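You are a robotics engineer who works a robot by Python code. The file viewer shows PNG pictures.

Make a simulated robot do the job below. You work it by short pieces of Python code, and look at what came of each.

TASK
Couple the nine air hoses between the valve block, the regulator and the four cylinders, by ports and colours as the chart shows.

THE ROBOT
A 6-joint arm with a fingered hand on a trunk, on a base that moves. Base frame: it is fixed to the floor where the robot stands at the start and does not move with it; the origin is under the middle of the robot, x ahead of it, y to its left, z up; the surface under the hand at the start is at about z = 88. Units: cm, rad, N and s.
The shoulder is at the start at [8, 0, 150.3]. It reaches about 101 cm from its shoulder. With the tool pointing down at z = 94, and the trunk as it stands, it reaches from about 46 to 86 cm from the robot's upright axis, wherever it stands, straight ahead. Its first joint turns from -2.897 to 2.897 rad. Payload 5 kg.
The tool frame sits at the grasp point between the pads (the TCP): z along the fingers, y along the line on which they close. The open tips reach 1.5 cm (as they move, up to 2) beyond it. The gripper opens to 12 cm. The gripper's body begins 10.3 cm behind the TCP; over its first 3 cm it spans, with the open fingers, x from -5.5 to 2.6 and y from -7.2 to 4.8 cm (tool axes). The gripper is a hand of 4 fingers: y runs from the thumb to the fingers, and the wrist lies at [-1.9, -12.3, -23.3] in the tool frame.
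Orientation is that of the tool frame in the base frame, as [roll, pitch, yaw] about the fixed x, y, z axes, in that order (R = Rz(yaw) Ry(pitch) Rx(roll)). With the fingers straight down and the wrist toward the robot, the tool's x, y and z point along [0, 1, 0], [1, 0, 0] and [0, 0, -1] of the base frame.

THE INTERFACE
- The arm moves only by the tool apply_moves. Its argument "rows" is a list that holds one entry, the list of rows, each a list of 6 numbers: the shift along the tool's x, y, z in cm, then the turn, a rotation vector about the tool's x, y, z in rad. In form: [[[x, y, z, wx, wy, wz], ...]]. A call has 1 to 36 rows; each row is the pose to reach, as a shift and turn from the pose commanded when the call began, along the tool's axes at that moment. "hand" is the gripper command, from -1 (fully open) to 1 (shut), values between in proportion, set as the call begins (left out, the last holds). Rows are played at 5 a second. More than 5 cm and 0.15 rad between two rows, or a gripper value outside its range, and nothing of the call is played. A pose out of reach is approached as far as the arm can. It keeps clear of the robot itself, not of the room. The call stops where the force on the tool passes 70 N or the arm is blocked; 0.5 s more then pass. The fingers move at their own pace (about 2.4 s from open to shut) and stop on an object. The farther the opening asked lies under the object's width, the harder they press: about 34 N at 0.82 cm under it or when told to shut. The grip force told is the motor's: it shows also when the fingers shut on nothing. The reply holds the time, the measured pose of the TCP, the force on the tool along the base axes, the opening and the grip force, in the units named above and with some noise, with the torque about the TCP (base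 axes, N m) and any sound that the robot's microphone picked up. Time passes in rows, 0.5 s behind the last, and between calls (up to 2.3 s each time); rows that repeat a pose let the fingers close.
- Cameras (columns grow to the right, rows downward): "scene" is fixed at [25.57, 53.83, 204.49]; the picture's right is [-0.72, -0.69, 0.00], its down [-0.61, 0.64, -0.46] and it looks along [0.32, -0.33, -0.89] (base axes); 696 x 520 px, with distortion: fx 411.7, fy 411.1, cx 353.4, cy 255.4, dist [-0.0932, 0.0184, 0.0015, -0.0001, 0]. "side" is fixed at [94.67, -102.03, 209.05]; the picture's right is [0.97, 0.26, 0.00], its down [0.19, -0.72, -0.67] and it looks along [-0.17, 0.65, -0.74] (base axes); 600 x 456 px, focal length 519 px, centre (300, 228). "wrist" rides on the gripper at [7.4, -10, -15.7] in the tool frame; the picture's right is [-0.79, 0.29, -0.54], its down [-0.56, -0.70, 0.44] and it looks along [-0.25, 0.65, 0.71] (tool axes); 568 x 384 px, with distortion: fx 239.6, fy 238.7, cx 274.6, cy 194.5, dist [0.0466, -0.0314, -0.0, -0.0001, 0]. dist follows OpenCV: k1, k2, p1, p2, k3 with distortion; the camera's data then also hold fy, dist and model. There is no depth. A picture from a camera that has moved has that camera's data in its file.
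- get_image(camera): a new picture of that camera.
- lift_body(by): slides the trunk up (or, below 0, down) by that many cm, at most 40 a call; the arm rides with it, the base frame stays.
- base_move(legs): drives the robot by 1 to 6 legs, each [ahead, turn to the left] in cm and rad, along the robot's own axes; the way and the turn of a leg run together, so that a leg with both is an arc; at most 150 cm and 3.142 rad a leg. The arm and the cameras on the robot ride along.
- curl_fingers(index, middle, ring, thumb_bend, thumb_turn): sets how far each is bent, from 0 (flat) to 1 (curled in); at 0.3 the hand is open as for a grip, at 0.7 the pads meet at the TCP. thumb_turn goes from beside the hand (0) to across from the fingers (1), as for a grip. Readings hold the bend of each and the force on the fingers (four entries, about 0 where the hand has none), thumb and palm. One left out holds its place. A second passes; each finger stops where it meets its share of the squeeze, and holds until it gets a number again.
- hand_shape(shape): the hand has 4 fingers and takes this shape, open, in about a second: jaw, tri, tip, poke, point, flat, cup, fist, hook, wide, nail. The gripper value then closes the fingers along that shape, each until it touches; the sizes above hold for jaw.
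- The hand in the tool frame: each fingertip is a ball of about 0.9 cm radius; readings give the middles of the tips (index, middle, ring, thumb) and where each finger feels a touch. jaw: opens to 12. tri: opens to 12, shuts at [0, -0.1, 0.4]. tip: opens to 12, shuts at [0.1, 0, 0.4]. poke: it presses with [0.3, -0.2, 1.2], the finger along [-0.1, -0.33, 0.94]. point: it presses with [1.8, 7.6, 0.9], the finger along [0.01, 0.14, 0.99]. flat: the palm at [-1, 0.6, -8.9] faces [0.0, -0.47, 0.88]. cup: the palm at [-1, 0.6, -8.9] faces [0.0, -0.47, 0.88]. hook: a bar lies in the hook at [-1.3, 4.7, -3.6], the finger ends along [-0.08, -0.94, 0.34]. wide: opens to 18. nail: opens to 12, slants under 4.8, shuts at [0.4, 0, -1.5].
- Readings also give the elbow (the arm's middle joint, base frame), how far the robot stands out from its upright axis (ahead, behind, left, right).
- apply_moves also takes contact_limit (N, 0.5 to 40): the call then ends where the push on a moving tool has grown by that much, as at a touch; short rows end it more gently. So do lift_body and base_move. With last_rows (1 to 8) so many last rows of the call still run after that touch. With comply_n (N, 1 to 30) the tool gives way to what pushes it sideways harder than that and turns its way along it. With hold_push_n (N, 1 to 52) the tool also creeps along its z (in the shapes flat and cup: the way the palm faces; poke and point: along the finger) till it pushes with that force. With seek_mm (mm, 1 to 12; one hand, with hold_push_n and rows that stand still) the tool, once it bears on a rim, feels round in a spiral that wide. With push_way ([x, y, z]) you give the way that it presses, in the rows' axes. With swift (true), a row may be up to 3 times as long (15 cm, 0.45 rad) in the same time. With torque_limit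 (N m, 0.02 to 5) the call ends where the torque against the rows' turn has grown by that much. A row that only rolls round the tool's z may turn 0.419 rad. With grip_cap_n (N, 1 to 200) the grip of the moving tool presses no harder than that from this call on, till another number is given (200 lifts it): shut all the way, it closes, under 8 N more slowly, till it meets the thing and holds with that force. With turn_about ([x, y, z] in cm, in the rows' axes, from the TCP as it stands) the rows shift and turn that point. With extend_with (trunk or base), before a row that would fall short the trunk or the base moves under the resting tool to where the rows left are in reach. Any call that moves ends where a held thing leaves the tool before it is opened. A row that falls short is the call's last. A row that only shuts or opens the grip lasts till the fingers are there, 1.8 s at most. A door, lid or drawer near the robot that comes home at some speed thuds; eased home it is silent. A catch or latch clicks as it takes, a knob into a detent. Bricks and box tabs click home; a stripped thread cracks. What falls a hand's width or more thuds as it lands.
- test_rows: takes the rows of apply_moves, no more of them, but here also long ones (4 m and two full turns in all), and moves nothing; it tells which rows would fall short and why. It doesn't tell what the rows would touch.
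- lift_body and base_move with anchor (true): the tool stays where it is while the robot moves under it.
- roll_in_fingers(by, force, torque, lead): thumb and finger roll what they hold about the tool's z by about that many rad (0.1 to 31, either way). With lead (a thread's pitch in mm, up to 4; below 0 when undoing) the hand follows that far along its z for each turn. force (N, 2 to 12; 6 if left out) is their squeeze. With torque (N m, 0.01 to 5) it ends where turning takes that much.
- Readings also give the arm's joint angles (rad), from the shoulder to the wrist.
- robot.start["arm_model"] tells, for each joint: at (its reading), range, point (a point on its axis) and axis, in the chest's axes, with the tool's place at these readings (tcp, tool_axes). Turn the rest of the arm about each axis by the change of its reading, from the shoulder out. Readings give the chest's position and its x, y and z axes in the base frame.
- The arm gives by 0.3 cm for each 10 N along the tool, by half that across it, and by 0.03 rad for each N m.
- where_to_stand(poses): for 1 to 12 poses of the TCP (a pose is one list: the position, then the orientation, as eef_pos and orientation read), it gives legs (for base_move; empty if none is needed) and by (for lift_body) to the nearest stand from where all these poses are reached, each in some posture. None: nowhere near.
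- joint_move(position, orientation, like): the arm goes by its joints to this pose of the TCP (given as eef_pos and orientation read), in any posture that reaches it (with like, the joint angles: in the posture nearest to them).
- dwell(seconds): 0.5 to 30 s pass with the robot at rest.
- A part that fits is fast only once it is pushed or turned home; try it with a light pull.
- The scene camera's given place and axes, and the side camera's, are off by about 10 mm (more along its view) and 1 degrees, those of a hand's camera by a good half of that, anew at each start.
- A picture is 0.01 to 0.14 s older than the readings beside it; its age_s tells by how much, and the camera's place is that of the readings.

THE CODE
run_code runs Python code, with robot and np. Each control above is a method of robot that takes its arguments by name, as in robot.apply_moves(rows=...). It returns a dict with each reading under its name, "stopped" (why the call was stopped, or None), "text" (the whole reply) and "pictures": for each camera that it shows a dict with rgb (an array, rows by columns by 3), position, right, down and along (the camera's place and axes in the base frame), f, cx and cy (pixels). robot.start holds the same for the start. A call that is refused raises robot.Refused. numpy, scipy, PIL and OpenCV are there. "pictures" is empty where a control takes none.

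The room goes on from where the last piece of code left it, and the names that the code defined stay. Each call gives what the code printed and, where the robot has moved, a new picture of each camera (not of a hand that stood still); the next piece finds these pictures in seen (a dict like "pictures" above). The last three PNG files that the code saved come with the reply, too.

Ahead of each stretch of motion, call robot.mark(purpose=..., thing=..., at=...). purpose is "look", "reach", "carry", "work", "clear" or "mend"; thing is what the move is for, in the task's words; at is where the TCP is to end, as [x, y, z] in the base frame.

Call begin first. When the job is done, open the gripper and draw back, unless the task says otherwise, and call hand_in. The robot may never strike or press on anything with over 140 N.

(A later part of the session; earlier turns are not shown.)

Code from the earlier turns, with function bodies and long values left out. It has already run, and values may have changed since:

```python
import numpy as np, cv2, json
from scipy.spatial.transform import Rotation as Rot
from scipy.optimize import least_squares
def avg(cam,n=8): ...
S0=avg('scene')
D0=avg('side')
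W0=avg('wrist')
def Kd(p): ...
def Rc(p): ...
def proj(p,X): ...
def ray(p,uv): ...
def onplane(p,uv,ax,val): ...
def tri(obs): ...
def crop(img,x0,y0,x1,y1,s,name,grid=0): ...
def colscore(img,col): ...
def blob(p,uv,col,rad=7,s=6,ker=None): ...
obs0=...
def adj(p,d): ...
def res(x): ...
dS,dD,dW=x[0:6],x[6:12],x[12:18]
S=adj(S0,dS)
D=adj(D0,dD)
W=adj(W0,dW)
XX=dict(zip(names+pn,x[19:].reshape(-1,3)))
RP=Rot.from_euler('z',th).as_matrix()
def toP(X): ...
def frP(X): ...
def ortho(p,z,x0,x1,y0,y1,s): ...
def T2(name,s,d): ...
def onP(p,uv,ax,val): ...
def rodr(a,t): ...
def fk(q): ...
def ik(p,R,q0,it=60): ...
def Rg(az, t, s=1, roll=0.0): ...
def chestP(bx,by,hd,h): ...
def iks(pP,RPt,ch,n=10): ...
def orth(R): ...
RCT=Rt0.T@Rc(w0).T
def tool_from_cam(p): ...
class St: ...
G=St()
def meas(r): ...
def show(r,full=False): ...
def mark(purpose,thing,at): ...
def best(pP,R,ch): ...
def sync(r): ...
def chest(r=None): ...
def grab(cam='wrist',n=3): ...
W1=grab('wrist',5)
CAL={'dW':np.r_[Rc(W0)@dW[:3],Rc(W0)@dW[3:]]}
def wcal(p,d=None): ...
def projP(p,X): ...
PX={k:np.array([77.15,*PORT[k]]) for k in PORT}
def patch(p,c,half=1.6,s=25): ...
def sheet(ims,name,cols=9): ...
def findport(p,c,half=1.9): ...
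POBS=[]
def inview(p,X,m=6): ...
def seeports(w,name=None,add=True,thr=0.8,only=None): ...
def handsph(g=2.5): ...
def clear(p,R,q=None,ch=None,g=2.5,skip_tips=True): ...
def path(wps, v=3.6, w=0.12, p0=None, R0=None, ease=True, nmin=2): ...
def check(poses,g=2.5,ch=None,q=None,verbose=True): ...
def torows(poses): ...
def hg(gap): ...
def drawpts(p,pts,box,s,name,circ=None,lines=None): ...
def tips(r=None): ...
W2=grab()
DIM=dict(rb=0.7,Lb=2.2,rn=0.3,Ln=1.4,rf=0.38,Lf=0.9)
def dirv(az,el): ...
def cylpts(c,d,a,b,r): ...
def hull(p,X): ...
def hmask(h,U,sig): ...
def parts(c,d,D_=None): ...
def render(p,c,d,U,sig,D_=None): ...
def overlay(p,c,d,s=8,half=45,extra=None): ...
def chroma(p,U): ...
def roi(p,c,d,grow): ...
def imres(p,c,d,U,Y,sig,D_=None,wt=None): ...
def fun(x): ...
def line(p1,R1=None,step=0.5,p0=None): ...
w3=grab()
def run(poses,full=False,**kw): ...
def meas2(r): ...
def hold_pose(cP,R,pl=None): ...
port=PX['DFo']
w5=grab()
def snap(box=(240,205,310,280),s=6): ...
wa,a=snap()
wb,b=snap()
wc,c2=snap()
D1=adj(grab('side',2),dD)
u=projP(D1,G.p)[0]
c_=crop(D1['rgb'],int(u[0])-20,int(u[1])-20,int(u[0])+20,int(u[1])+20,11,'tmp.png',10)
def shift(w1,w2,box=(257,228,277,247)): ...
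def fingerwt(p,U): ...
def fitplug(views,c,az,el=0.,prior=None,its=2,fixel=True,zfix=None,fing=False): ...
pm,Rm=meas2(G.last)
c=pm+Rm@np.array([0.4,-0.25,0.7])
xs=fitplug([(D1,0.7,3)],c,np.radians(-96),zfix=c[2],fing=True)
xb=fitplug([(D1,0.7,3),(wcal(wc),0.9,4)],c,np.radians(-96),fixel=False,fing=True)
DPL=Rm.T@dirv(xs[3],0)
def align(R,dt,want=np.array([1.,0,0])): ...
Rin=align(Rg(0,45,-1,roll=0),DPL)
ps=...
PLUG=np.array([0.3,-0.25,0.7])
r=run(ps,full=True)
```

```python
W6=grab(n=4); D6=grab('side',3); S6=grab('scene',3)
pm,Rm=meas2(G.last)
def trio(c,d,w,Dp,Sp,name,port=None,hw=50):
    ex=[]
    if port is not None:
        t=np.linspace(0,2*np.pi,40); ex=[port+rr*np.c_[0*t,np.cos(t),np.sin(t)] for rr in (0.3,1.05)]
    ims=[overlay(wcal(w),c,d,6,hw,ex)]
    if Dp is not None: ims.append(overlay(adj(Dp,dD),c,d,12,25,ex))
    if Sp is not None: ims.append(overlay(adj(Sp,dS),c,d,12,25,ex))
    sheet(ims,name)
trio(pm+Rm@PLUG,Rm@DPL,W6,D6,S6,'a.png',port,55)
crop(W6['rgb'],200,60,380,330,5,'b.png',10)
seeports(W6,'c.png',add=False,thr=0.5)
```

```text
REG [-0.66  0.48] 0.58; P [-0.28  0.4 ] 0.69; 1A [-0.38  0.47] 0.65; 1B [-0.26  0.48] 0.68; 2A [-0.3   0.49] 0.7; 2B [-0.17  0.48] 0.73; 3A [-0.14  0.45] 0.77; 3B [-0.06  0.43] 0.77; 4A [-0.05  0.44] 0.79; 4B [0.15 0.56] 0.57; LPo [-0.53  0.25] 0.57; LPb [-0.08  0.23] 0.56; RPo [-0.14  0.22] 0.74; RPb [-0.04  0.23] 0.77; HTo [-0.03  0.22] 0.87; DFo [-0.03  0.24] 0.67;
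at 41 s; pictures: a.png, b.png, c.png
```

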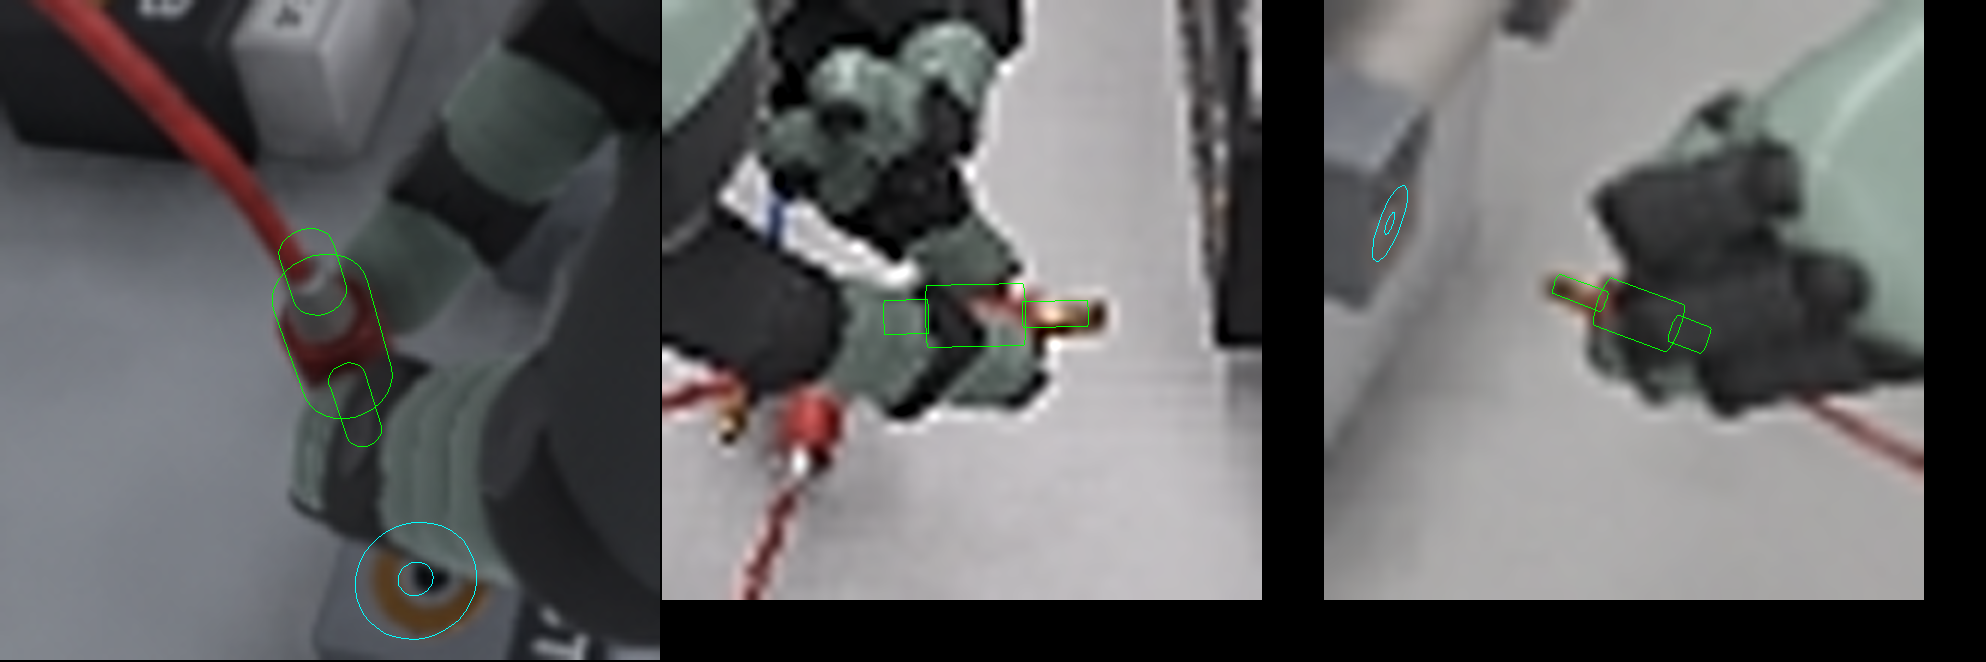

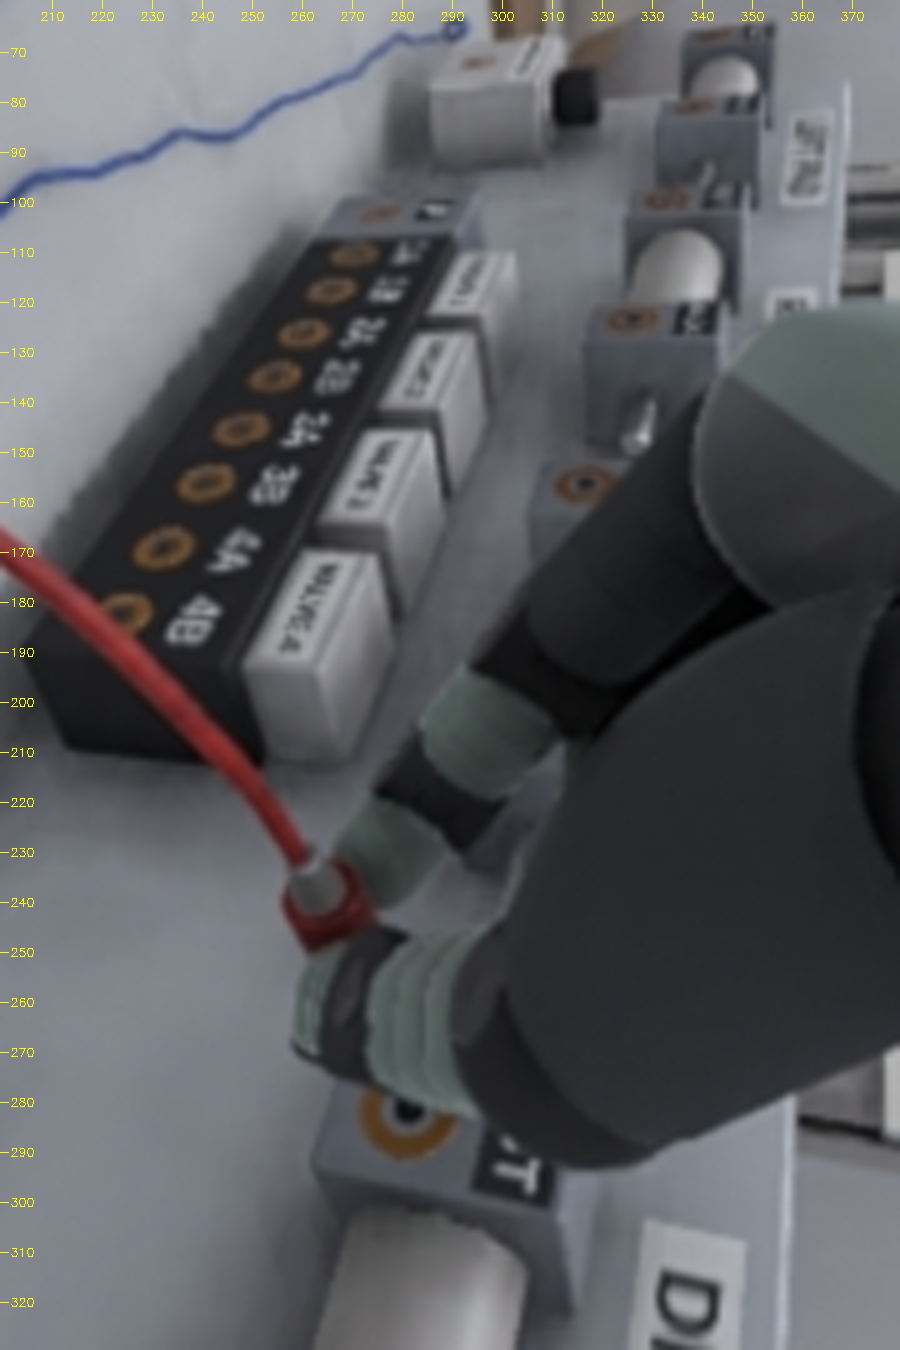

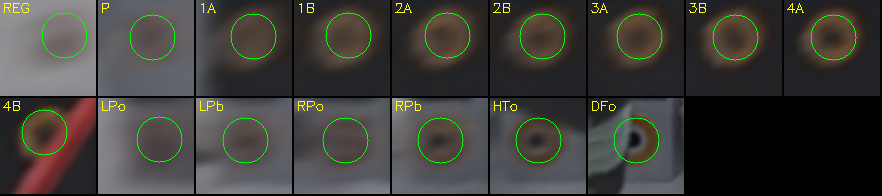

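```python
_tc=np.linspace(0,2*np.pi,36,endpoint=False); _circ=np.c_[0*_tc,np.cos(_tc),np.sin(_tc)]
def fitring(p,c,sig=0.9,ro=0.97,ri=0.52,occl=True):
    c=np.array(c,float); h,w_=p['rgb'].shape[:2]
    for it in range(2):
        m=np.zeros((h,w_),np.uint8); cv2.fillConvexPoly(m,np.int32(np.round(hull(p,c+1.3*_circ))),1); m=cv2.dilate(m,np.ones((3,3),np.uint8))
        y,x=np.nonzero(m); U=np.c_[x,y].astype(float); f=p['rgb'][y,x].astype(float); Y=f[:,0]-f[:,2]
        wt=np.ones(len(U))
        if occl:
            F=p['rgb'].astype(float); R_,G_,B_=F[...,0],F[...,1],F[...,2]
            bad=((R_-G_>22)&(G_-B_<0.3*(R_-G_)))|((B_-R_>40))|((G_-(R_+B_)/2>5)&(G_>R_+5)&(G_>=B_-1))|((G_-B_>45)&(G_>0.78*R_))
            bad=cv2.dilate(bad.astype(np.uint8),np.ones((3,3),np.uint8)); wt=1.0-bad[y,x]
        def fun(v,ret=False):
            cc=c+[0,v[0],v[1]]; a=hmask(hull(p,cc+ro*_circ),U,sig)-hmask(hull(p,cc+ri*_circ),U,sig)
            A=np.c_[a,np.ones(len(a))]*wt[:,None]; col=np.linalg.solve(A.T@A+1e-6*np.eye(2),A.T@(Y*wt)); r=A@col-Y*wt
            if ret: return col[0],1-np.sum(r**2)/max(np.sum(((Y-np.average(Y,weights=wt+1e-9))*wt)**2),1e-9),np.sum(a*wt)/np.sum(a)
            return r
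        s=least_squares(fun,[0.,0.],loss='soft_l1',f_scale=6,x_scale=0.1); q=fun(s.x,True); c=c+[0,s.x[0],s.x[1]]
    return c,q
def seeports(w,name=None,add=True,thr=0.75,only=None,cam='W',quiet=False):
    p=wcal(w) if cam=='W' else adj(w,dS); ims=[];o={}
    for k in PX:
        if only and k not in only: continue
        if not inview(p,PX[k],12) or toP(p['position'])[0]>73: continue
        X,q=fitring(p,PX[k],sig=0.9 if cam=='W' else 0.8,occl=cam=='W')
        if q[0]>15 and q[1]>thr and q[2]>0.45 and np.linalg.norm(X-PX[k])<0.9:
            o[k]=(projP(p,X)[0],q[2])
            if not quiet: print(k,(X-PX[k]).round(2)[1:],np.round(q[1:],2),end='; ')
            im,g=patch(p,X,1.6,30); im=im.copy(); cv2.circle(im,(48,48),29,(0,255,0),1); cv2.putText(im,k,(2,12),0,0.45,(255,255,0),1); ims.append(im)
    if not quiet: print()
    if name and ims: sheet(ims,name)
    if add and o: POBS.append(({k:v for k,v in w.items() if k!='rgb'},o))
    return o
POBS.clear()
seeports(W0); seeports(W1); seeports(W6,'a.png'); SP=seeports(S0,'b.png',add=False,cam='S',thr=0.6)
dd=np.array([ (RP.T@Rot.from_euler('xyz',l[2]['orientation']).as_matrix()).T@toP(l[3]['position']-np.array(l[2]['eef_pos'])) for l in G.log if l[3]])
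print(dd.round(2),dd.mean(0),dd.std(0))
print(np.array([Rot.from_matrix(Rot.from_euler('xyz',l[2]['orientation']).as_matrix().T@tool_from_cam(l[3])[1]).as_rotvec() for l in G.log if l[3]]).round(4)*1000)
```

```text
P [-0.07  0.11] [0.92 1.  ]; 1A [-0.09  0.1 ] [0.9 1. ]; 1B [-0.01  0.07] [0.9 1. ]; 2A [-0.07  0.07] [0.91 1.  ]; 2B [-0.03  0.03] [0.9 1. ]; 3A [-0.02  0.03] [0.9 1. ]; 3B [ 0.02 -0.02] [0.9 1. ]; 4A [-0.   -0.03] [0.9 1. ]; 4B [-0.   -0.03] [0.91 1.  ]; RPo [-0.03  0.03] [0.92 1.  ]; RPb [-0.01 -0.03] [0.92 1.  ]; HTo [-0.06 -0.09] [0.94 1.  ]; HTb [-0.05 -0.14] [0.95 1.  ]; 
2A [-0.24  0.02] [0.89 1.  ]; 2B [-0.21  0.  ] [0.89 1.  ]; 3A [-0.22  0.  ] [0.9 1. ]; 3B [-0.18 -0.02] [0.9 1. ]; 4A [-0.2  -0.04] [0.91 1.  ]; 4B [-0.23 -0.04] [0.9 1. ]; HTb [-0.25 -0.1 ] [0.91 1.  ]; DFo [-0.29 -0.14] [0.93 1.  ]; 
P [-0.26  0.41] [0.82 1.  ]; 1A [-0.44  0.45] [0.81 1.  ]; 1B [-0.22  0.45] [0.85 1.  ]; 2A [-0.25  0.47] [0.88 1.  ]; 2B [-0.17  0.46] [0.88 1.  ]; 3A [-0.13  0.45] [0.89 1.  ]; 3B [-0.05  0.43] [0.9 1. ]; 4A [-0.04  0.43] [0.9 1. ]; RPo [-0.08  0.2 ] [0.89 1.  ]; RPb [-0.02  0.23] [0.87 1.  ]; HTo [-0.01  0.22] [0.91 1.  ]; DFo [0.06 0.25] [0.87 0.67]; 
REG [0.14 0.34] [0.81 1.  ]; P [0.01 0.08] [0.67 1.  ]; 1A [-0.01 -0.09] [0.75 1.  ]; 1B [0.1  0.06] [0.71 1.  ]; 2A [-0.02 -0.04] [0.68 1.  ]; 2B [-0.03 -0.05] [0.77 1.  ]; 3A [-0.11 -0.22] [0.66 1.  ]; 4A [0.22 0.05] [0.69 1.  ]; 4B [-0.23 -0.3 ] [0.61 1.  ]; LPo [-0.05 -0.27] [0.85 1.  ]; LPb [ 0.08 -0.26] [0.87 1.  ]; RPo [-0.08 -0.39] [0.75 1.  ]; RPb [-0.11 -0.52] [0.69 1.  ]; HTo [-0.48 -0.72] [0.66 1.  ]; HTb [-0.33 -0.58] [0.72 1.  ]; DFo [-0.43 -0.57] [0.79 1.  ]; 
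code28:37: RuntimeWarning: Mean of empty slice.
  print(dd.round(2),dd.mean(0),dd.std(0))
numpy/_core/_methods.py:144: RuntimeWarning: invalid value encountered in scalar divide
  ret = ret.dtype.type(ret / rcount)
numpy/_core/_methods.py:222: RuntimeWarning: Degrees of freedom <= 0 for slice
  ret = _var(a, axis=axis, dtype=dtype, out=out, ddof=ddof,
numpy/_core/_methods.py:180: RuntimeWarning: invalid value encountered in divide
  arrmean = um.true_divide(arrmean, div, out=arrmean,
numpy/_core/_methods.py:214: RuntimeWarning: invalid value encountered in scalar divide
  ret = ret.dtype.type(ret / rcount)
[] nan nan
[]
at 41 s; pictures: a.png, b.png
```

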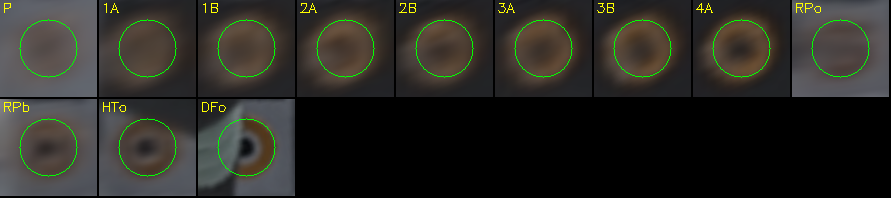

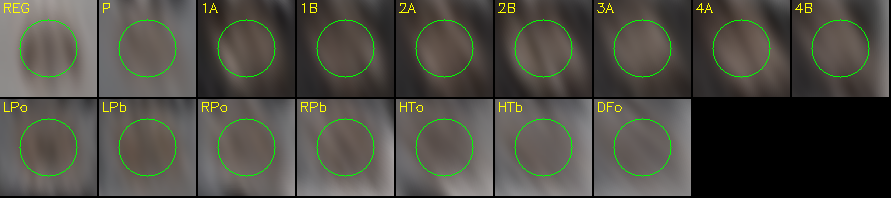

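```python
for nm,w_,e,o in [('wc',wc,[79.73,-56.92,90.98],[3.01,0.779,1.718]),('wb',wb,[79.73,-56.9,90.99],[3.008,0.779,1.718]),('W6',W6,[78.75,-20.02,107.96],[3.132,0.779,-2.827]),('W2',W2,[92.53,-48.17,93.91],[-3.133,0.781,1.865]),('w3',w3,[92.81,-47.73,89.49],[3.141,0.791,1.878]),('W1',W1,[66.17,-23.74,110.52],[3.141,-0.001,1.675]),('w5',w5,[80.92,-55.37,104.49],[3.14,0.795,1.993]),('W0',W0,[58.89,-8.95,119.65],[-3.14,0,1.57])]:
    R=Rot.from_euler('xyz',o).as_matrix(); print(nm,(R.T@(w_['position']-e)).round(2),Rot.from_matrix(R.T@tool_from_cam(w_)[1]).as_rotvec()*1000)
print(robot.get_image(camera='wrist')['taken'], robot.get_image(camera='wrist')['text'])
```

```text
wc [  7.16  -9.93 -15.74] [-0.94 -0.68 -0.31]
wb [  7.14  -9.92 -15.76] [ 0.73 -0.22 -0.69]
W6 [  7.25 -10.1  -15.73] [-0.7 -5.9  1.8]
W2 [  7.24  -9.97 -15.59] [-3.79 -1.55  1.01]
w3 [  7.43 -10.02 -15.57] [-1.04  1.36  1.64]
W1 [  7.3  -10.06 -15.82] [-2.48 -2.41 -1.32]
w5 [  7.38  -9.95 -15.7 ] [-2.63 -0.62 -2.48]
W0 [  7.33  -9.91 -15.63] [-1.79  0.1  -0.5 ]
 taken
at 41 s; pictures: none, as the robot has not moved
```

```python
PCT=np.array([7.28,-9.98,-15.69]); RCT=Rot.from_rotvec([-0.0016,-0.001,0]).as_matrix()@RCT
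def nopic(w): return {k:v for k,v in w.items() if k!='rgb'}
# plug centres by the model fit, in every start picture where they are clear
PLOBS=[]  # (camkey, pic, name, uv)
for k,o in obs0.items():
    for cname in o:
        p={'S':S,'D':D,'W':W}[cname]; c=toP(onplane(p,o[cname],2,88.75))[0]
        az={'B1a':80,'B1b':-98}.get(k,90 if k[-1]=='a' else -90)
        x=fitplug([(p,0.8,3)],c,np.radians(az),zfix=88.75,prior=[2,2,0.01,0.05,0.001]); uv=projP(p,x[:3])[0]
        if np.linalg.norm(uv-o[cname])<2: PLOBS.append((cname,{'S':S0,'D':D0,'W':W0}[cname],k,uv))
for k,az in (('B1b',-98),('B2b',-90),('B3b',-90)):
    p=wcal(W1); x=fitplug([(p,0.9,5)],toP(XX[k]),np.radians(az),zfix=88.75,prior=[2,2,0.01,0.05,0.001]); PLOBS.append(('W',W1,k,projP(p,x[:3])[0]))
for w_ in (W2,w3):
    p=wcal(w_); x=fitplug([(p,0.9,5)],np.array([75.1,-73,88.8]),np.radians(-89),zfix=88.75,prior=[2,2,0.01,0.03,0.001],fing=True); PLOBS.append(('W',w_,'R1b',projP(p,x[:3])[0]))
print(len(PLOBS))
PK=list(PX)
def layout(v):
    X0,yaw,Yc,zl,zh,pp,pi,cp,ci,Ycy,YP,Yr,zP,zr=v[:14]; out={}
    for i in range(4):
        out[f'{i+1}A']=(Yc-pp*(i-1.5)+pi/2,zl); out[f'{i+1}B']=(Yc-pp*(i-1.5)-pi/2,zl)
    for i,n in enumerate(('LP','RP','HT','DF')):
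        out[n+'o']=(Ycy-cp*(i-1.5)+ci/2,zh); out[n+'b']=(Ycy-cp*(i-1.5)-ci/2,zh)
    out['P']=(YP,zP); out['REG']=(Yr,zr)
    return {k:np.array([X0-yaw*(y+14),y,z]) for k,(y,z) in out.items()}
LAY=np.array([77.15,0,-14.57,93.4,107.25,7.49,3.62,22.4,11.2,-13.9,2.9,24.3,93.45,93.6])
TOOLOBS=[(np.array([0.08,2.52,0.46]),(282.3,218.5),1.2),(np.array([0.01,-2.71,0.22]),(264.5,272.5),1.2)]
EXTRA=[]   # (cam 'S'/'D', X in panel frame, uv, sigma px)
def key(p): return tuple(np.round(p['position'],3))
def BA(verbose=True):
    global dS,dD,LAY,PX,PLX
    keys=[]
    for p in [o[0] for o in POBS]+[o[1] for o in PLOBS if o[0]=='W']:
        if key(p) not in keys: keys.append(key(p))
    cnt={}
    for o in PLOBS: cnt[o[2]]=cnt.get(o[2],0)+1
    pk=[k for k in cnt if cnt[k]>1]
    x0=np.r_[dS,dD,CAL['dW'],LAY,88.72,np.ravel([toP(XX[k])[:2] for k in pk]),np.zeros(6*len(keys))]; n0=33; n1=n0+2*len(pk)
    wn=dict(W0,position=PCT); wn['right'],wn['down'],wn['along']=RCT.T
    def res(x):
        L=layout(x[18:32]); r=[]; Sc=adj(S0,x[:6]); Dc=adj(D0,x[6:12])
        def wc_(p):
            i=keys.index(key(p)); return adj(wcal(p,x[12:18]),x[n1+6*i:n1+6*i+6])
        for p,o in POBS:
            uv=projP(wc_(p),np.array([L[k] for k in o])); r.append(((uv-np.array([o[k][0] for k in o]))/np.array([0.25 if o[k][1]>0.9 else 0.7 for k in o])[:,None]).ravel())
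        r.append(((projP(Sc,np.array([L[k] for k in SP]))-np.array([SP[k][0] for k in SP]))/0.35).ravel())
        for cname,p,k,uv in PLOBS:
            if k in pk:
                i=pk.index(k); cam=Sc if cname=='S' else Dc if cname=='D' else wc_(p)
                r.append((projP(cam,np.r_[x[n0+2*i:n0+2*i+2],x[32]])[0]-uv)/(0.25 if cname!='W' else 0.5))
        for X,uv,s in TOOLOBS: r.append((proj(wcal(wn,x[12:18]),X)[0]-uv)/s)
        for cname,X,uv,s in EXTRA: r.append((projP(Sc if cname=='S' else Dc,X)[0]-uv)/s)
        r.append(x[:18]/np.r_[[0.8]*3,[0.012]*3,[0.8]*3,[0.012]*3,[0.35]*3,[0.008]*3]); r.append([(x[32]-88.72)/0.1,(x[30]-x[21])/0.15,(x[31]-x[21])/0.2,(x[27]-x[20]-0.7)/0.5])
        r.append(x[n1:]/np.tile([0.07]*3+[0.002]*3,len(keys)))
        return np.concatenate([np.ravel(a) for a in r])
    s=least_squares(res,x0,loss='soft_l1',f_scale=1.5,x_scale='jac'); x=s.x
    dS,dD,CAL['dW'],LAY=x[:6],x[6:12],x[12:18],x[18:32]; PX=layout(LAY); PLX={k:np.r_[x[n0+2*i:n0+2*i+2],x[32]] for i,k in enumerate(pk)}
    sd=np.sqrt(np.diag(np.linalg.inv(s.jac.T@s.jac)))
    if verbose:
        with np.printoptions(precision=3): print('rms',np.sqrt(np.mean(s.fun**2)),'\ndS',dS,'\ndD',dD,'\ndW',CAL['dW'],sd[12:18],'\nLAY',LAY,'\n',sd[18:32],x[32],'\n',x[n1:].reshape(-1,6))
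    return x
x=BA(); print({k:v.round(2) for k,v in PX.items()})
port=PX['DFo']
```

```text
37
rms 0.36282922022304576 
dS [ 0.638  0.418  0.366 -0.009  0.008  0.008] 
dD [ 0.034 -0.052  0.241  0.007 -0.008  0.004] 
dW [-0.239  0.109 -0.015 -0.005  0.008 -0.003] [0.076 0.085 0.132 0.003 0.002 0.002] 
LAY [ 77.066  -0.    -14.574  93.596 107.305   7.457   3.583  22.393  11.135 -13.86    2.828  24.3    93.59   93.648] 
 [0.106 0.003 0.114 0.104 0.088 0.026 0.021 0.072 0.044 0.112 0.164 0.239 0.115 0.21 ] 88.71372631824522 
 [[-0.024 -0.077  0.034 -0.003 -0.    -0.   ]
 [ 0.021  0.034  0.004 -0.    -0.001  0.   ]
 [ 0.016  0.014 -0.015 -0.     0.001 -0.001]
 [-0.051 -0.001 -0.073  0.001  0.001 -0.   ]
 [ 0.03   0.014  0.04  -0.    -0.001  0.   ]]
{'1A': array([77.07, -1.6 , 93.6 ]), '1B': array([77.07, -5.18, 93.6 ]), '2A': array([77.07, -9.05, 93.6 ]), '2B': array([ 77.07, -12.64,  93.6 ]), '3A': array([ 77.07, -16.51,  93.6 ]), '3B': array([ 77.07, -20.09,  93.6 ]), '4A': array([ 77.07, -23.97,  93.6 ]), '4B': array([ 77.07, -27.55,  93.6 ]), 'LPo': array([ 77.07,  25.3 , 107.31]), 'LPb': array([ 77.07,  14.16, 107.31]), 'RPo': array([ 77.07,   2.9 , 107.31]), 'RPb': array([ 77.07,  -8.23, 107.31]), 'HTo': array([ 77.07, -19.49, 107.31]), 'HTb': array([ 77.07, -30.62, 107.31]), 'DFo': array([ 77.06, -41.88, 107.31]), 'DFb': array([ 77.06, -53.02, 107.31]), 'P': array([77.07,  2.83, 93.59]), 'REG': array([77.07, 24.3 , 93.65])}
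at 41 s; pictures: none, as the robot has not moved
```

```python
DIM.update(Ln=1.4)
def toolpose(w):
    p,R=tool_from_cam(w); pe,Re=meas(G.last); return 0.5*(toP(p)+pe),orth(RP.T@R+Re)
def azel(d): return np.arctan2(d[1],d[0]),np.arcsin(d[2]/np.linalg.norm(d))
pm,Rm=toolpose(W6); c=pm+Rm@np.array([0.1,-0.25,0.75]); a0,e0=azel(Rm@DPL)
Dc,Sc,Wc=adj(D6,dD),adj(S6,dS),wcal(W6)
for nm,vs in (('W',[(Wc,0.9,4)]),('DS',[(Dc,0.7,3),(Sc,0.8,3)]),('all',[(Wc,0.9,4),(Dc,0.7,3),(Sc,0.8,3)])):
    xb=fitplug(vs,c,a0,e0,prior=[1,1,1,0.3,0.3],fing=True,its=3); d=dirv(*xb[3:]); print(nm,xb[:3],np.degrees(xb[3:]),'tool',Rm.T@(xb[:3]-pm),'tip',xb[:3]+2.4*d)
trio(xb[:3],d,W6,D6,S6,'a.png',port,45)
```

```text
W [ 70.13 -42.21 107.31] [4.11 6.6 ] tool [ 0.2  -0.35  0.81] tip [ 72.51 -42.04 107.59]
DS [ 70.27 -42.18 107.47] [ 4.01 -7.01] tool [-0.01 -0.32  0.79] tip [ 72.64 -42.02 107.17]
all [ 70.26 -42.13 107.24] [4.03 5.28] tool [ 0.16 -0.27  0.95] tip [ 72.64 -41.96 107.46]
at 41 s; pictures: a.png
```

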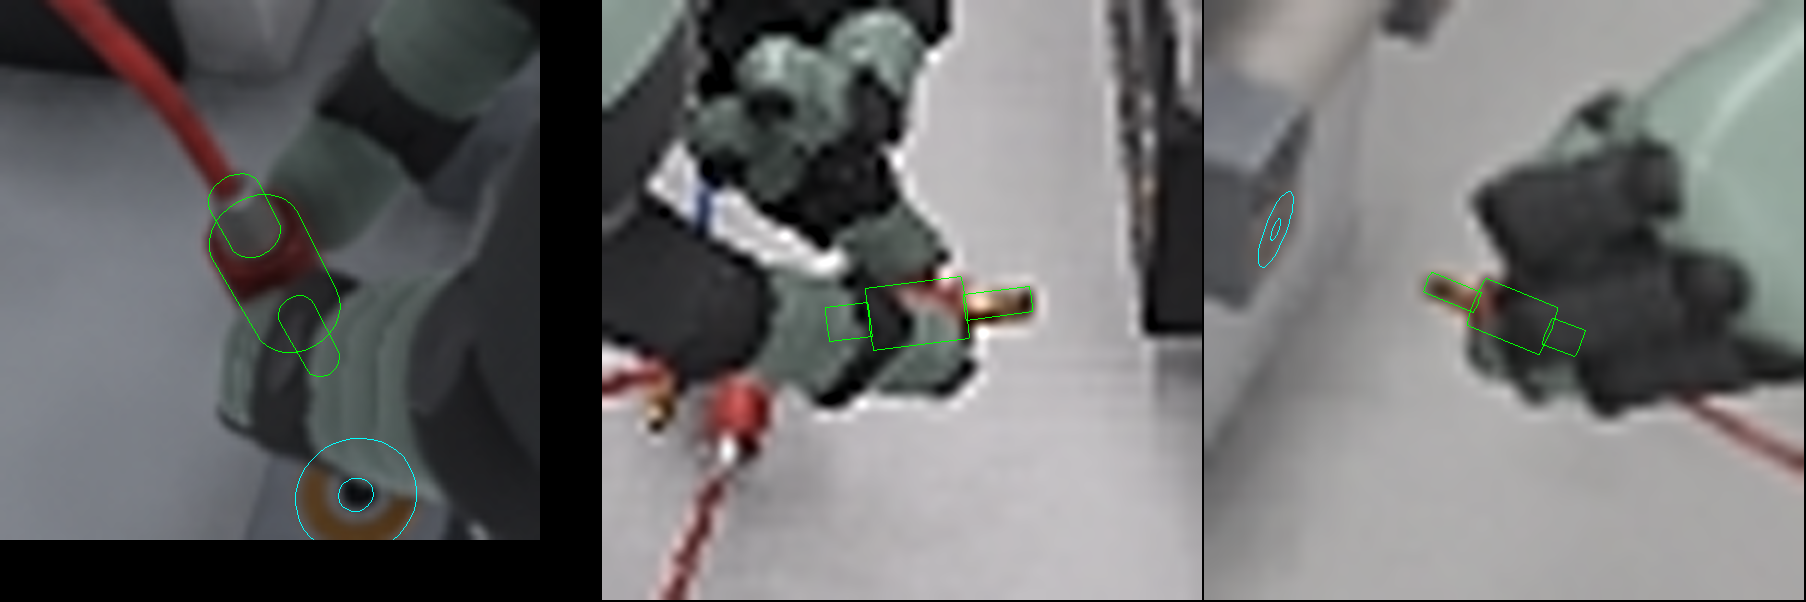

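```python
LT=2.41
G.p,G.R=pm,Rm
TIP=Rm.T@(np.array([72.64,-41.98,107.38])-pm); DPL=Rm.T@dirv(np.radians(3.5),np.radians(4))
def tip_pose(t,R): return np.array(t,float)-R@TIP
Rin=align(G.R,DPL)
ps=path([(tip_pose(port-[0.5,0,0],Rin),Rin)],v=1.2); check(ps,1)
mark('work','red hose plug into DRILL FEED OUT',port-[1,0,0])
r=run(ps)
def look3(n=2):
    return grab(n=n+1),grab('side',n),grab('scene',n)
def inhand(L,use='WDS',name='a.png',port=None,prior=[0.5,0.5,0.5,0.2,0.2],hw=45):
    w,Dp,Sp=L; pm,Rm=toolpose(w); d=Rm@DPL; c=pm+Rm@TIP-LT*d
    vs=[v for k,v in zip('WDS',[(wcal(w),0.9,4),(adj(Dp,dD),0.7,3) if Dp else None,(adj(Sp,dS),0.8,3) if Sp else None]) if k in use]
    xb=fitplug(vs,c,*azel(d),prior=prior,fing=True,its=3); d=dirv(*xb[3:]); tip=xb[:3]+LT*d
    print(use,'az,el',np.degrees(xb[3:]).round(1),'tip',tip,'tool c',Rm.T@(xb[:3]-pm),'' if port is None else ('tip-port',(tip-port).round(2)))
    if name: trio(xb[:3],d,w,Dp,Sp,name,port,hw)
    return pm,Rm,tip,d
L=look3(); inhand(L,'W',None,port); inhand(L,'DS',None,port); o=inhand(L,'WDS','a.png',port)
crop(L[1]['rgb'],325,235,375,285,14,'b.png',10)
```

```text
rows 6 ikerr 0.02 clear (3.2, 'itip', 'cylDF', 5) maxdq 0.03 qmin [ 0.34  0.6   1.45  0.92 -1.8  -2.02] qmax [ 0.4   0.68  1.57  1.   -1.75 -1.96]
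t 42.2 stop None P [ 73.81 -41.54 108.2 ] dp [0.13 0.07 0.04] dR [-0.01  0.   -0.01] F [-0.8 -0.1 -0.4] gap 0.55 gf 3.3 q [0.34, 0.682, 0.0, 1.449, 0.911, -1.745, -1.951]
   > touch: [[0.3, 0.42, 0.65], -, -, [0.16, -0.87, 0.63]]
   > joints allow a turn about the tool's z of: [4.014, -0.524]
W az,el [-1.4  3.5] tip [ 76.55 -42.02 107.48] tool c [ 0.26 -0.34  0.9 ] ('tip-port', array([-0.51, -0.14,  0.17]))
DS az,el [-4.2 -3.9] tip [ 76.7  -42.02 107.25] tool c [ 0.09 -0.21  0.93] ('tip-port', array([-0.37, -0.13, -0.05]))
WDS az,el [-1.4  3. ] tip [ 76.67 -41.95 107.4 ] tool c [ 0.22 -0.26  1.02] ('tip-port', array([-0.4 , -0.07,  0.09]))
at 42 s; pictures: scene, wrist, side, a.png, b.png
```

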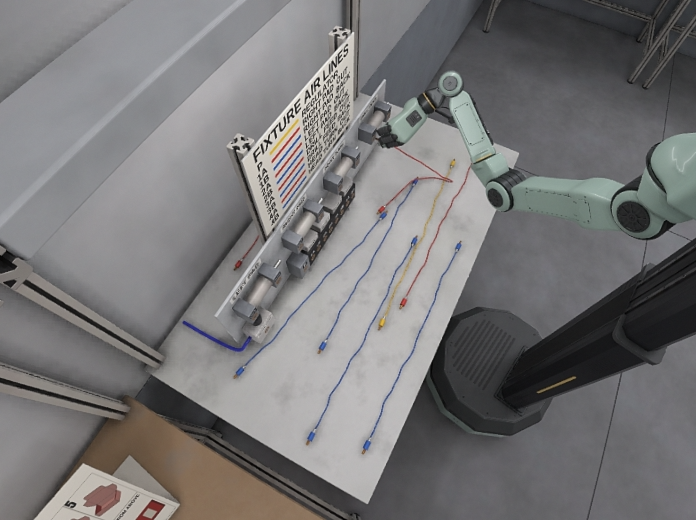

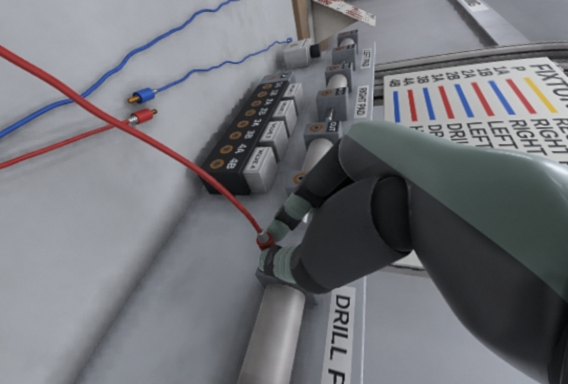

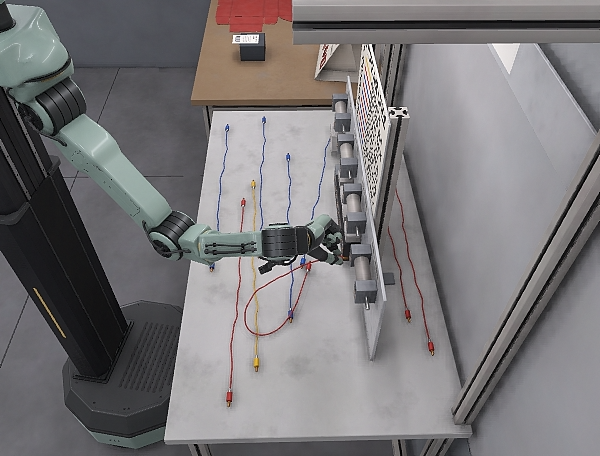

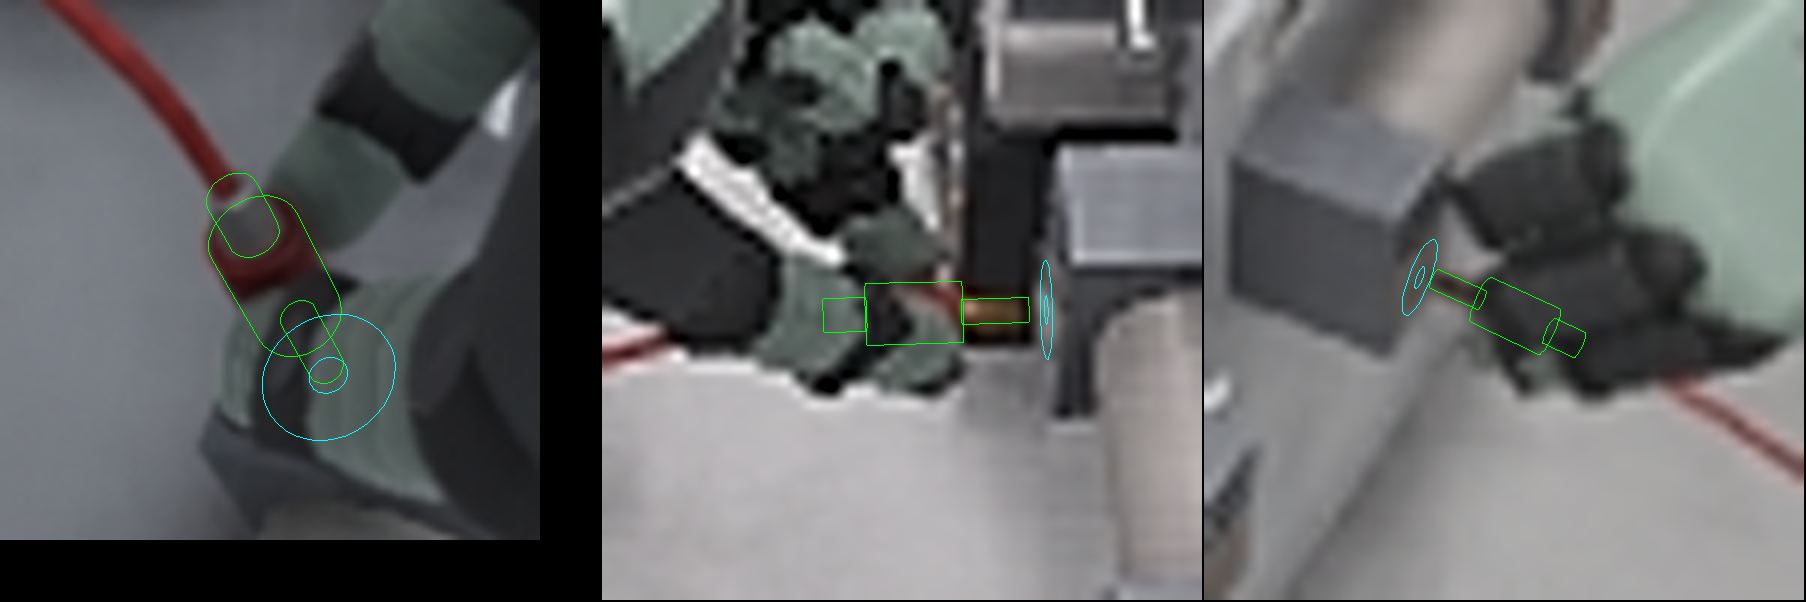

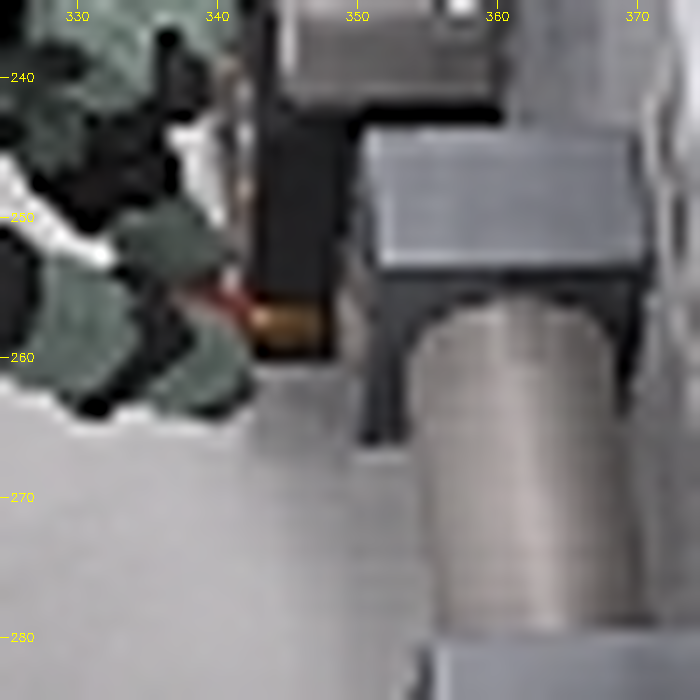

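```python
G.p,G.R=o[0],o[1]; p_start=G.p.copy(); e_start=toP(G.last['eef_pos'])
a=G.p+[0.2,0.1,-0.06]
ps=[(a+[0.17*i,0,0],G.R) for i in range(0,11)]
r=run(ps,contact_limit=3,full=True); print('moved',toP(r['eef_pos'])-e_start)
L=look3(); o2=inhand(L,'WDS','a.png',port)
crop(L[1]['rgb'],325,235,375,285,14,'b.png',10)
```

```text
t 44.1 stop stopped in row 7: the held thing left the tool; the commanded pose is now the measured one P [ 74.79 -41.55 108.11] dp [0. 0. 0.] dR [0. 0. 0.] F [-0.5  0.8 -0.4] gap 0.0 gf 3.0 q [0.332, 0.7, 0.0, 1.412, 0.906, -1.726, -1.963]
t: 44.1
eef_pos: [83.58, -18.3, 108.11]
orientation: [3.139, 0.709, -2.889]
wrist_force: [-0.7, 0.6, -0.4]
moment: [-0.04, 0.04, 0.0]
finger_gap: 0.0
finger_force: 3.0
shape: tip
bend: [0.67, 0.93, 0.95, 0.7, 1.0]
finger forces: [0.0, 0.0, 0.1, 0.1, 0.0, 0.1]
fingertips: [[0.28, 0.67, 0.57], [-1.21, -0.52, -5.48], [-3.23, -0.82, -6.58], [-0.01, -1.01, 0.45]]
joint angles: [0.332, 0.7, 0.0, 1.412, 0.906, -1.726, -1.963]
elbow: [42.96, -26.54, 112.89]
joints allow a turn about the tool's z of: [4.014, -0.698]
trunk travel left (down, up): [-69.3, 14.7]
robot x, y, heading: [6.65, -21.01, 0.108]
stands out: [78.9, 29.6, 33.8, 33.8]
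chest position: [6.58, -20.98, 141.41]
chest axes: [[0.9945, 0.1051, -0.0001], [-0.1051, 0.9945, 0.0], [0.0001, 0.0, 1.0]]
heard: thud
stopped in row 7: the held thing left the tool; the commanded pose is now the measured one
moved [ 0.98 -0.01 -0.09]
WDS az,el [-0.1 -0.4] tip [ 77.46 -41.84 107.17] tool c [ 0.32 -0.27  0.9 ] ('tip-port', array([ 0.4 ,  0.04, -0.13]))
at 44 s; pictures: scene, wrist, side, a.png, b.png
```

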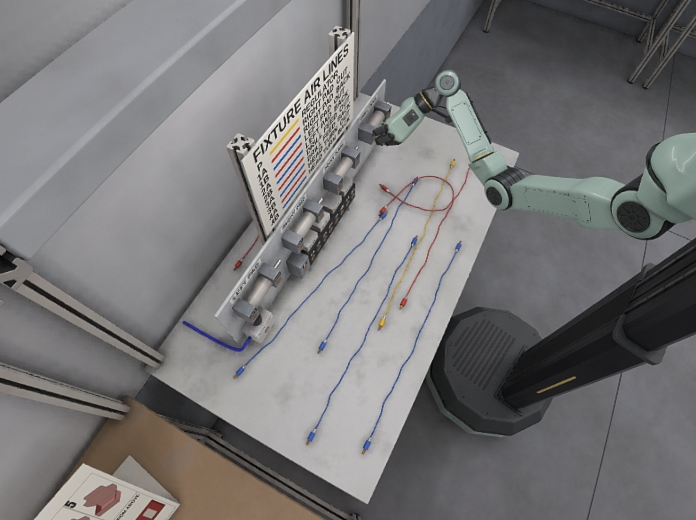

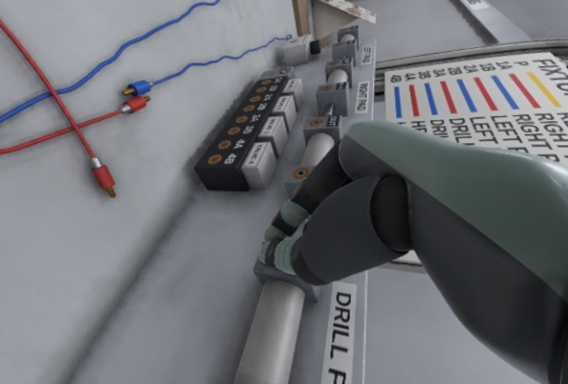

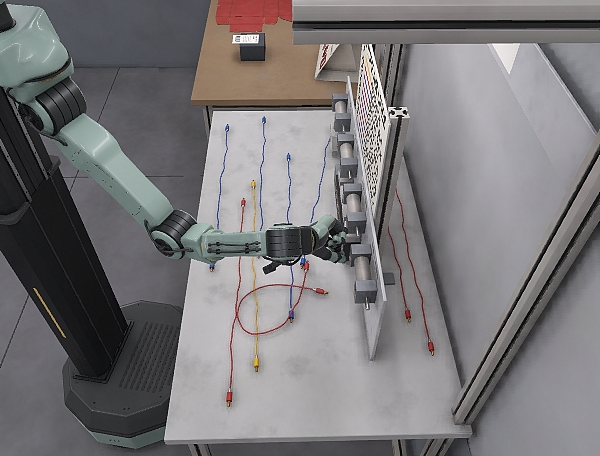

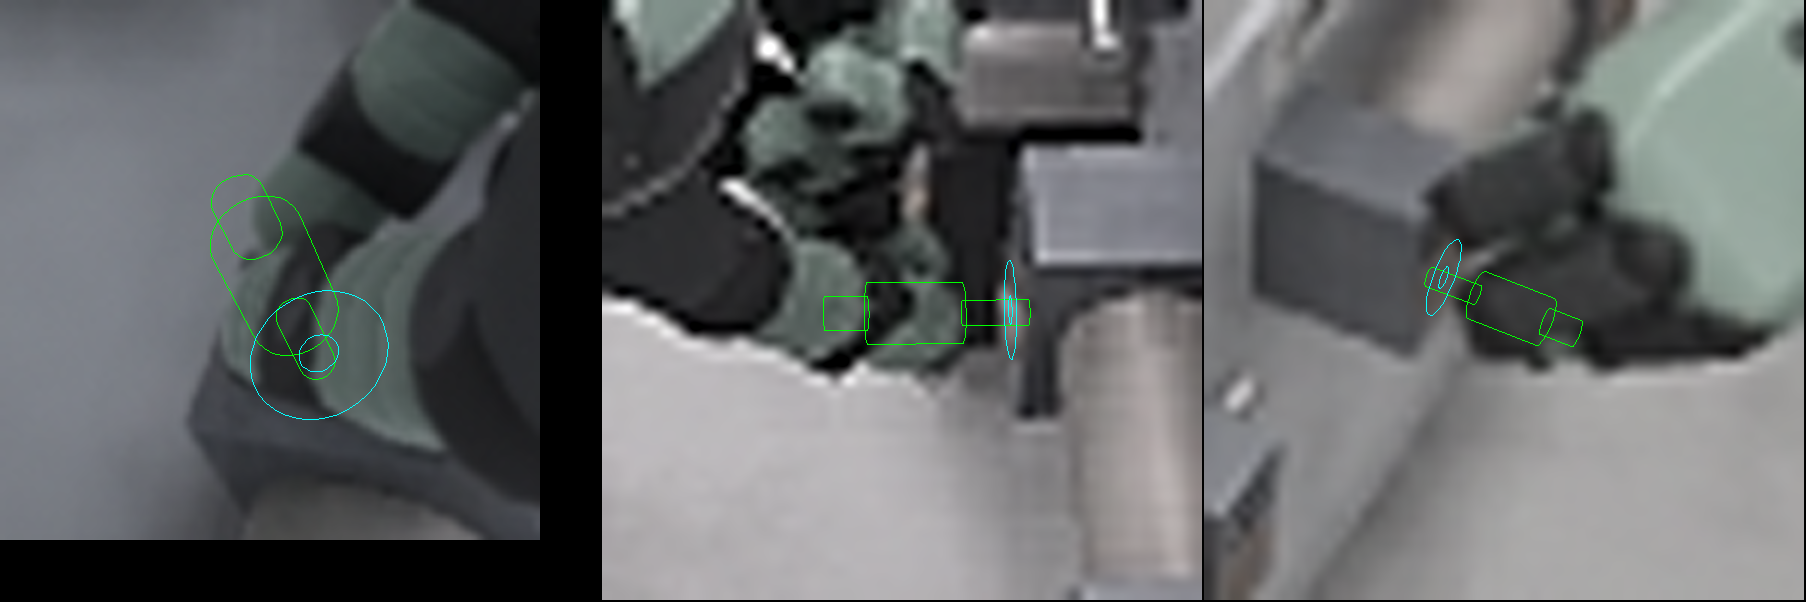

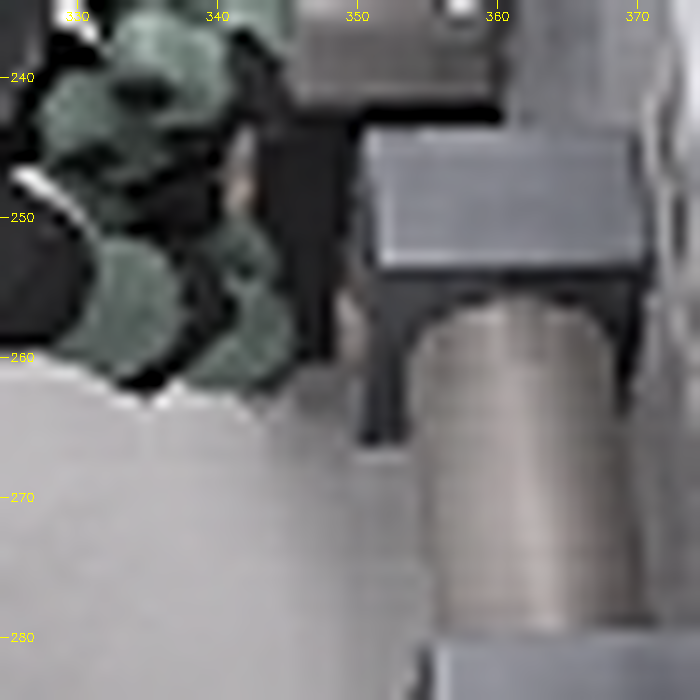

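```python
seeports(L[0],quiet=True)
G.p,G.R=meas(G.last)
mark('mend','red hose plug',[70,-39,89])
ps=path([(G.p+[-5,0,0.5],Rg(0,42,-1)),(np.array([63,-41,106]),Rg(-35,30,-1))],v=3.0); check(ps,1)
r=run(ps)
r=robot.hand_shape(shape='nail'); show(r,True)
ps=path([(np.array([64,-40,101]),Rg(90,8,1))],v=3.0,w=0.14); check(ps,8)
r=run(ps,hand=hg(2.4),full=True)
L=look3(); u=projP(adj(L[1],dD),G.p)[0]
a=crop(L[0]['rgb'],225,170,345,300,6,'a.png',10); b=crop(L[1]['rgb'],int(u[0])-32,int(u[1])-45,int(u[0])+32,int(u[1])+20,12,'a.png',10); sheet([a,b],'a.png')
```

```text
rows 10 ikerr 0.01 clear (3.0, 'itip', 'cylDF', 0) maxdq 0.11 qmin [ 0.32  0.39  1.41  0.6  -1.82 -1.96] qmax [ 0.39  0.7   1.99  0.96 -1.73 -1.34]
t 46.7 stop None P [ 62.81 -40.91 105.94] dp [-0.19  0.09 -0.06] dR [ 0.01 -0.   -0.  ] F [ 0.7 -0.3 -0.3] gap 0.0 gf 6.3 q [0.321, 0.387, 0.0, 1.995, 0.607, -1.756, -1.332]
   > joints allow a turn about the tool's z of: [2.967, -0.349]
t 47.6 stop None P [ 62.81 -40.9  105.91] dp [-0.19  0.1  -0.09] dR [ 0.01 -0.    0.  ] F [-0.3 -0.1 -0.4] gap 11.02 gf 0.1 q [0.321, 0.387, 0.0, 1.995, 0.609, -1.756, -1.333]
t: 47.6
eef_pos: [71.92, -21.12, 105.91]
orientation: [3.134, 0.522, 2.82]
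wrist_force: [-0.3, -0.2, -0.4]
moment: [-0.02, -0.01, 0.0]
finger_gap: 11.02
finger_force: 0.1
shape: nail
bend: [0.32, 0.94, 0.96, 0.34, 0.98]
finger forces: [0.0, 0.0, 0.0, 0.1, 0.0, 0.0]
fingertips: [[-0.03, 6.43, 0.52], [-1.08, -0.5, -5.7], [-3.29, -0.72, -6.76], [0.2, -6.33, 0.36]]
joint angles: [0.321, 0.387, 0.0, 1.995, 0.609, -1.756, -1.333]
elbow: [32.95, -24.3, 105.19]
trunk travel left (down, up): [-69.3, 14.7]
robot x, y, heading: [6.65, -21.01, 0.108]
stands out: [69.3, 29.6, 33.8, 33.8]
chest position: [6.58, -20.98, 141.41]
chest axes: [[0.9945, 0.1051, -0.0001], [-0.1051, 0.9945, 0.0], [0.0001, 0.0, 1.0]]
rows 11 ikerr 0.01 clear (6.4, 'iDIP', 'cylDF', 9) maxdq 0.12 qmin [ 0.28  0.39  1.84  0.38 -1.76 -1.33] qmax [ 0.32  0.41  2.    0.61 -1.68 -0.26]
t 50.4 stop None P [ 63.89 -39.89 100.89] dp [-0.11  0.11 -0.11] dR [ 0.01 -0.01 -0.01] F [-0.3 -0.   0.3] gap 2.51 gf 0.1 q [0.278, 0.403, 0.0, 1.843, 0.384, -1.681, -0.257]
t: 50.4
eef_pos: [72.66, -19.84, 100.89]
orientation: [3.137, -0.146, 1.858]
wrist_force: [-0.3, -0.1, 0.3]
moment: [-0.01, 0.01, 0.02]
finger_gap: 2.51
finger_force: 0.1
shape: nail
bend: [0.72, 0.93, 0.95, 0.48, 1.0]
finger forces: [0.0, 0.1, 0.0, 0.0, 0.0, 0.0]
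fingertips: [[0.49, 2.23, -1.48], [-1.19, -0.42, -5.53], [-3.3, -0.77, -6.49], [0.38, -2.14, -1.62]]
joint angles: [0.278, 0.403, 0.0, 1.843, 0.384, -1.681, -0.257]
elbow: [33.57, -23.46, 105.53]
joints allow a turn about the tool's z of: [1.396, -1.222]
trunk travel left (down, up): [-69.3, 14.7]
robot x, y, heading: [6.65, -21.01, 0.108]
stands out: [73.0, 29.6, 33.8, 33.8]
chest position: [6.59, -20.99, 141.41]
chest axes: [[0.9945, 0.1051, -0.0001], [-0.1051, 0.9945, 0.0002], [0.0001, -0.0001, 1.0]]
at 50 s; pictures: scene, wrist, side, a.png
```

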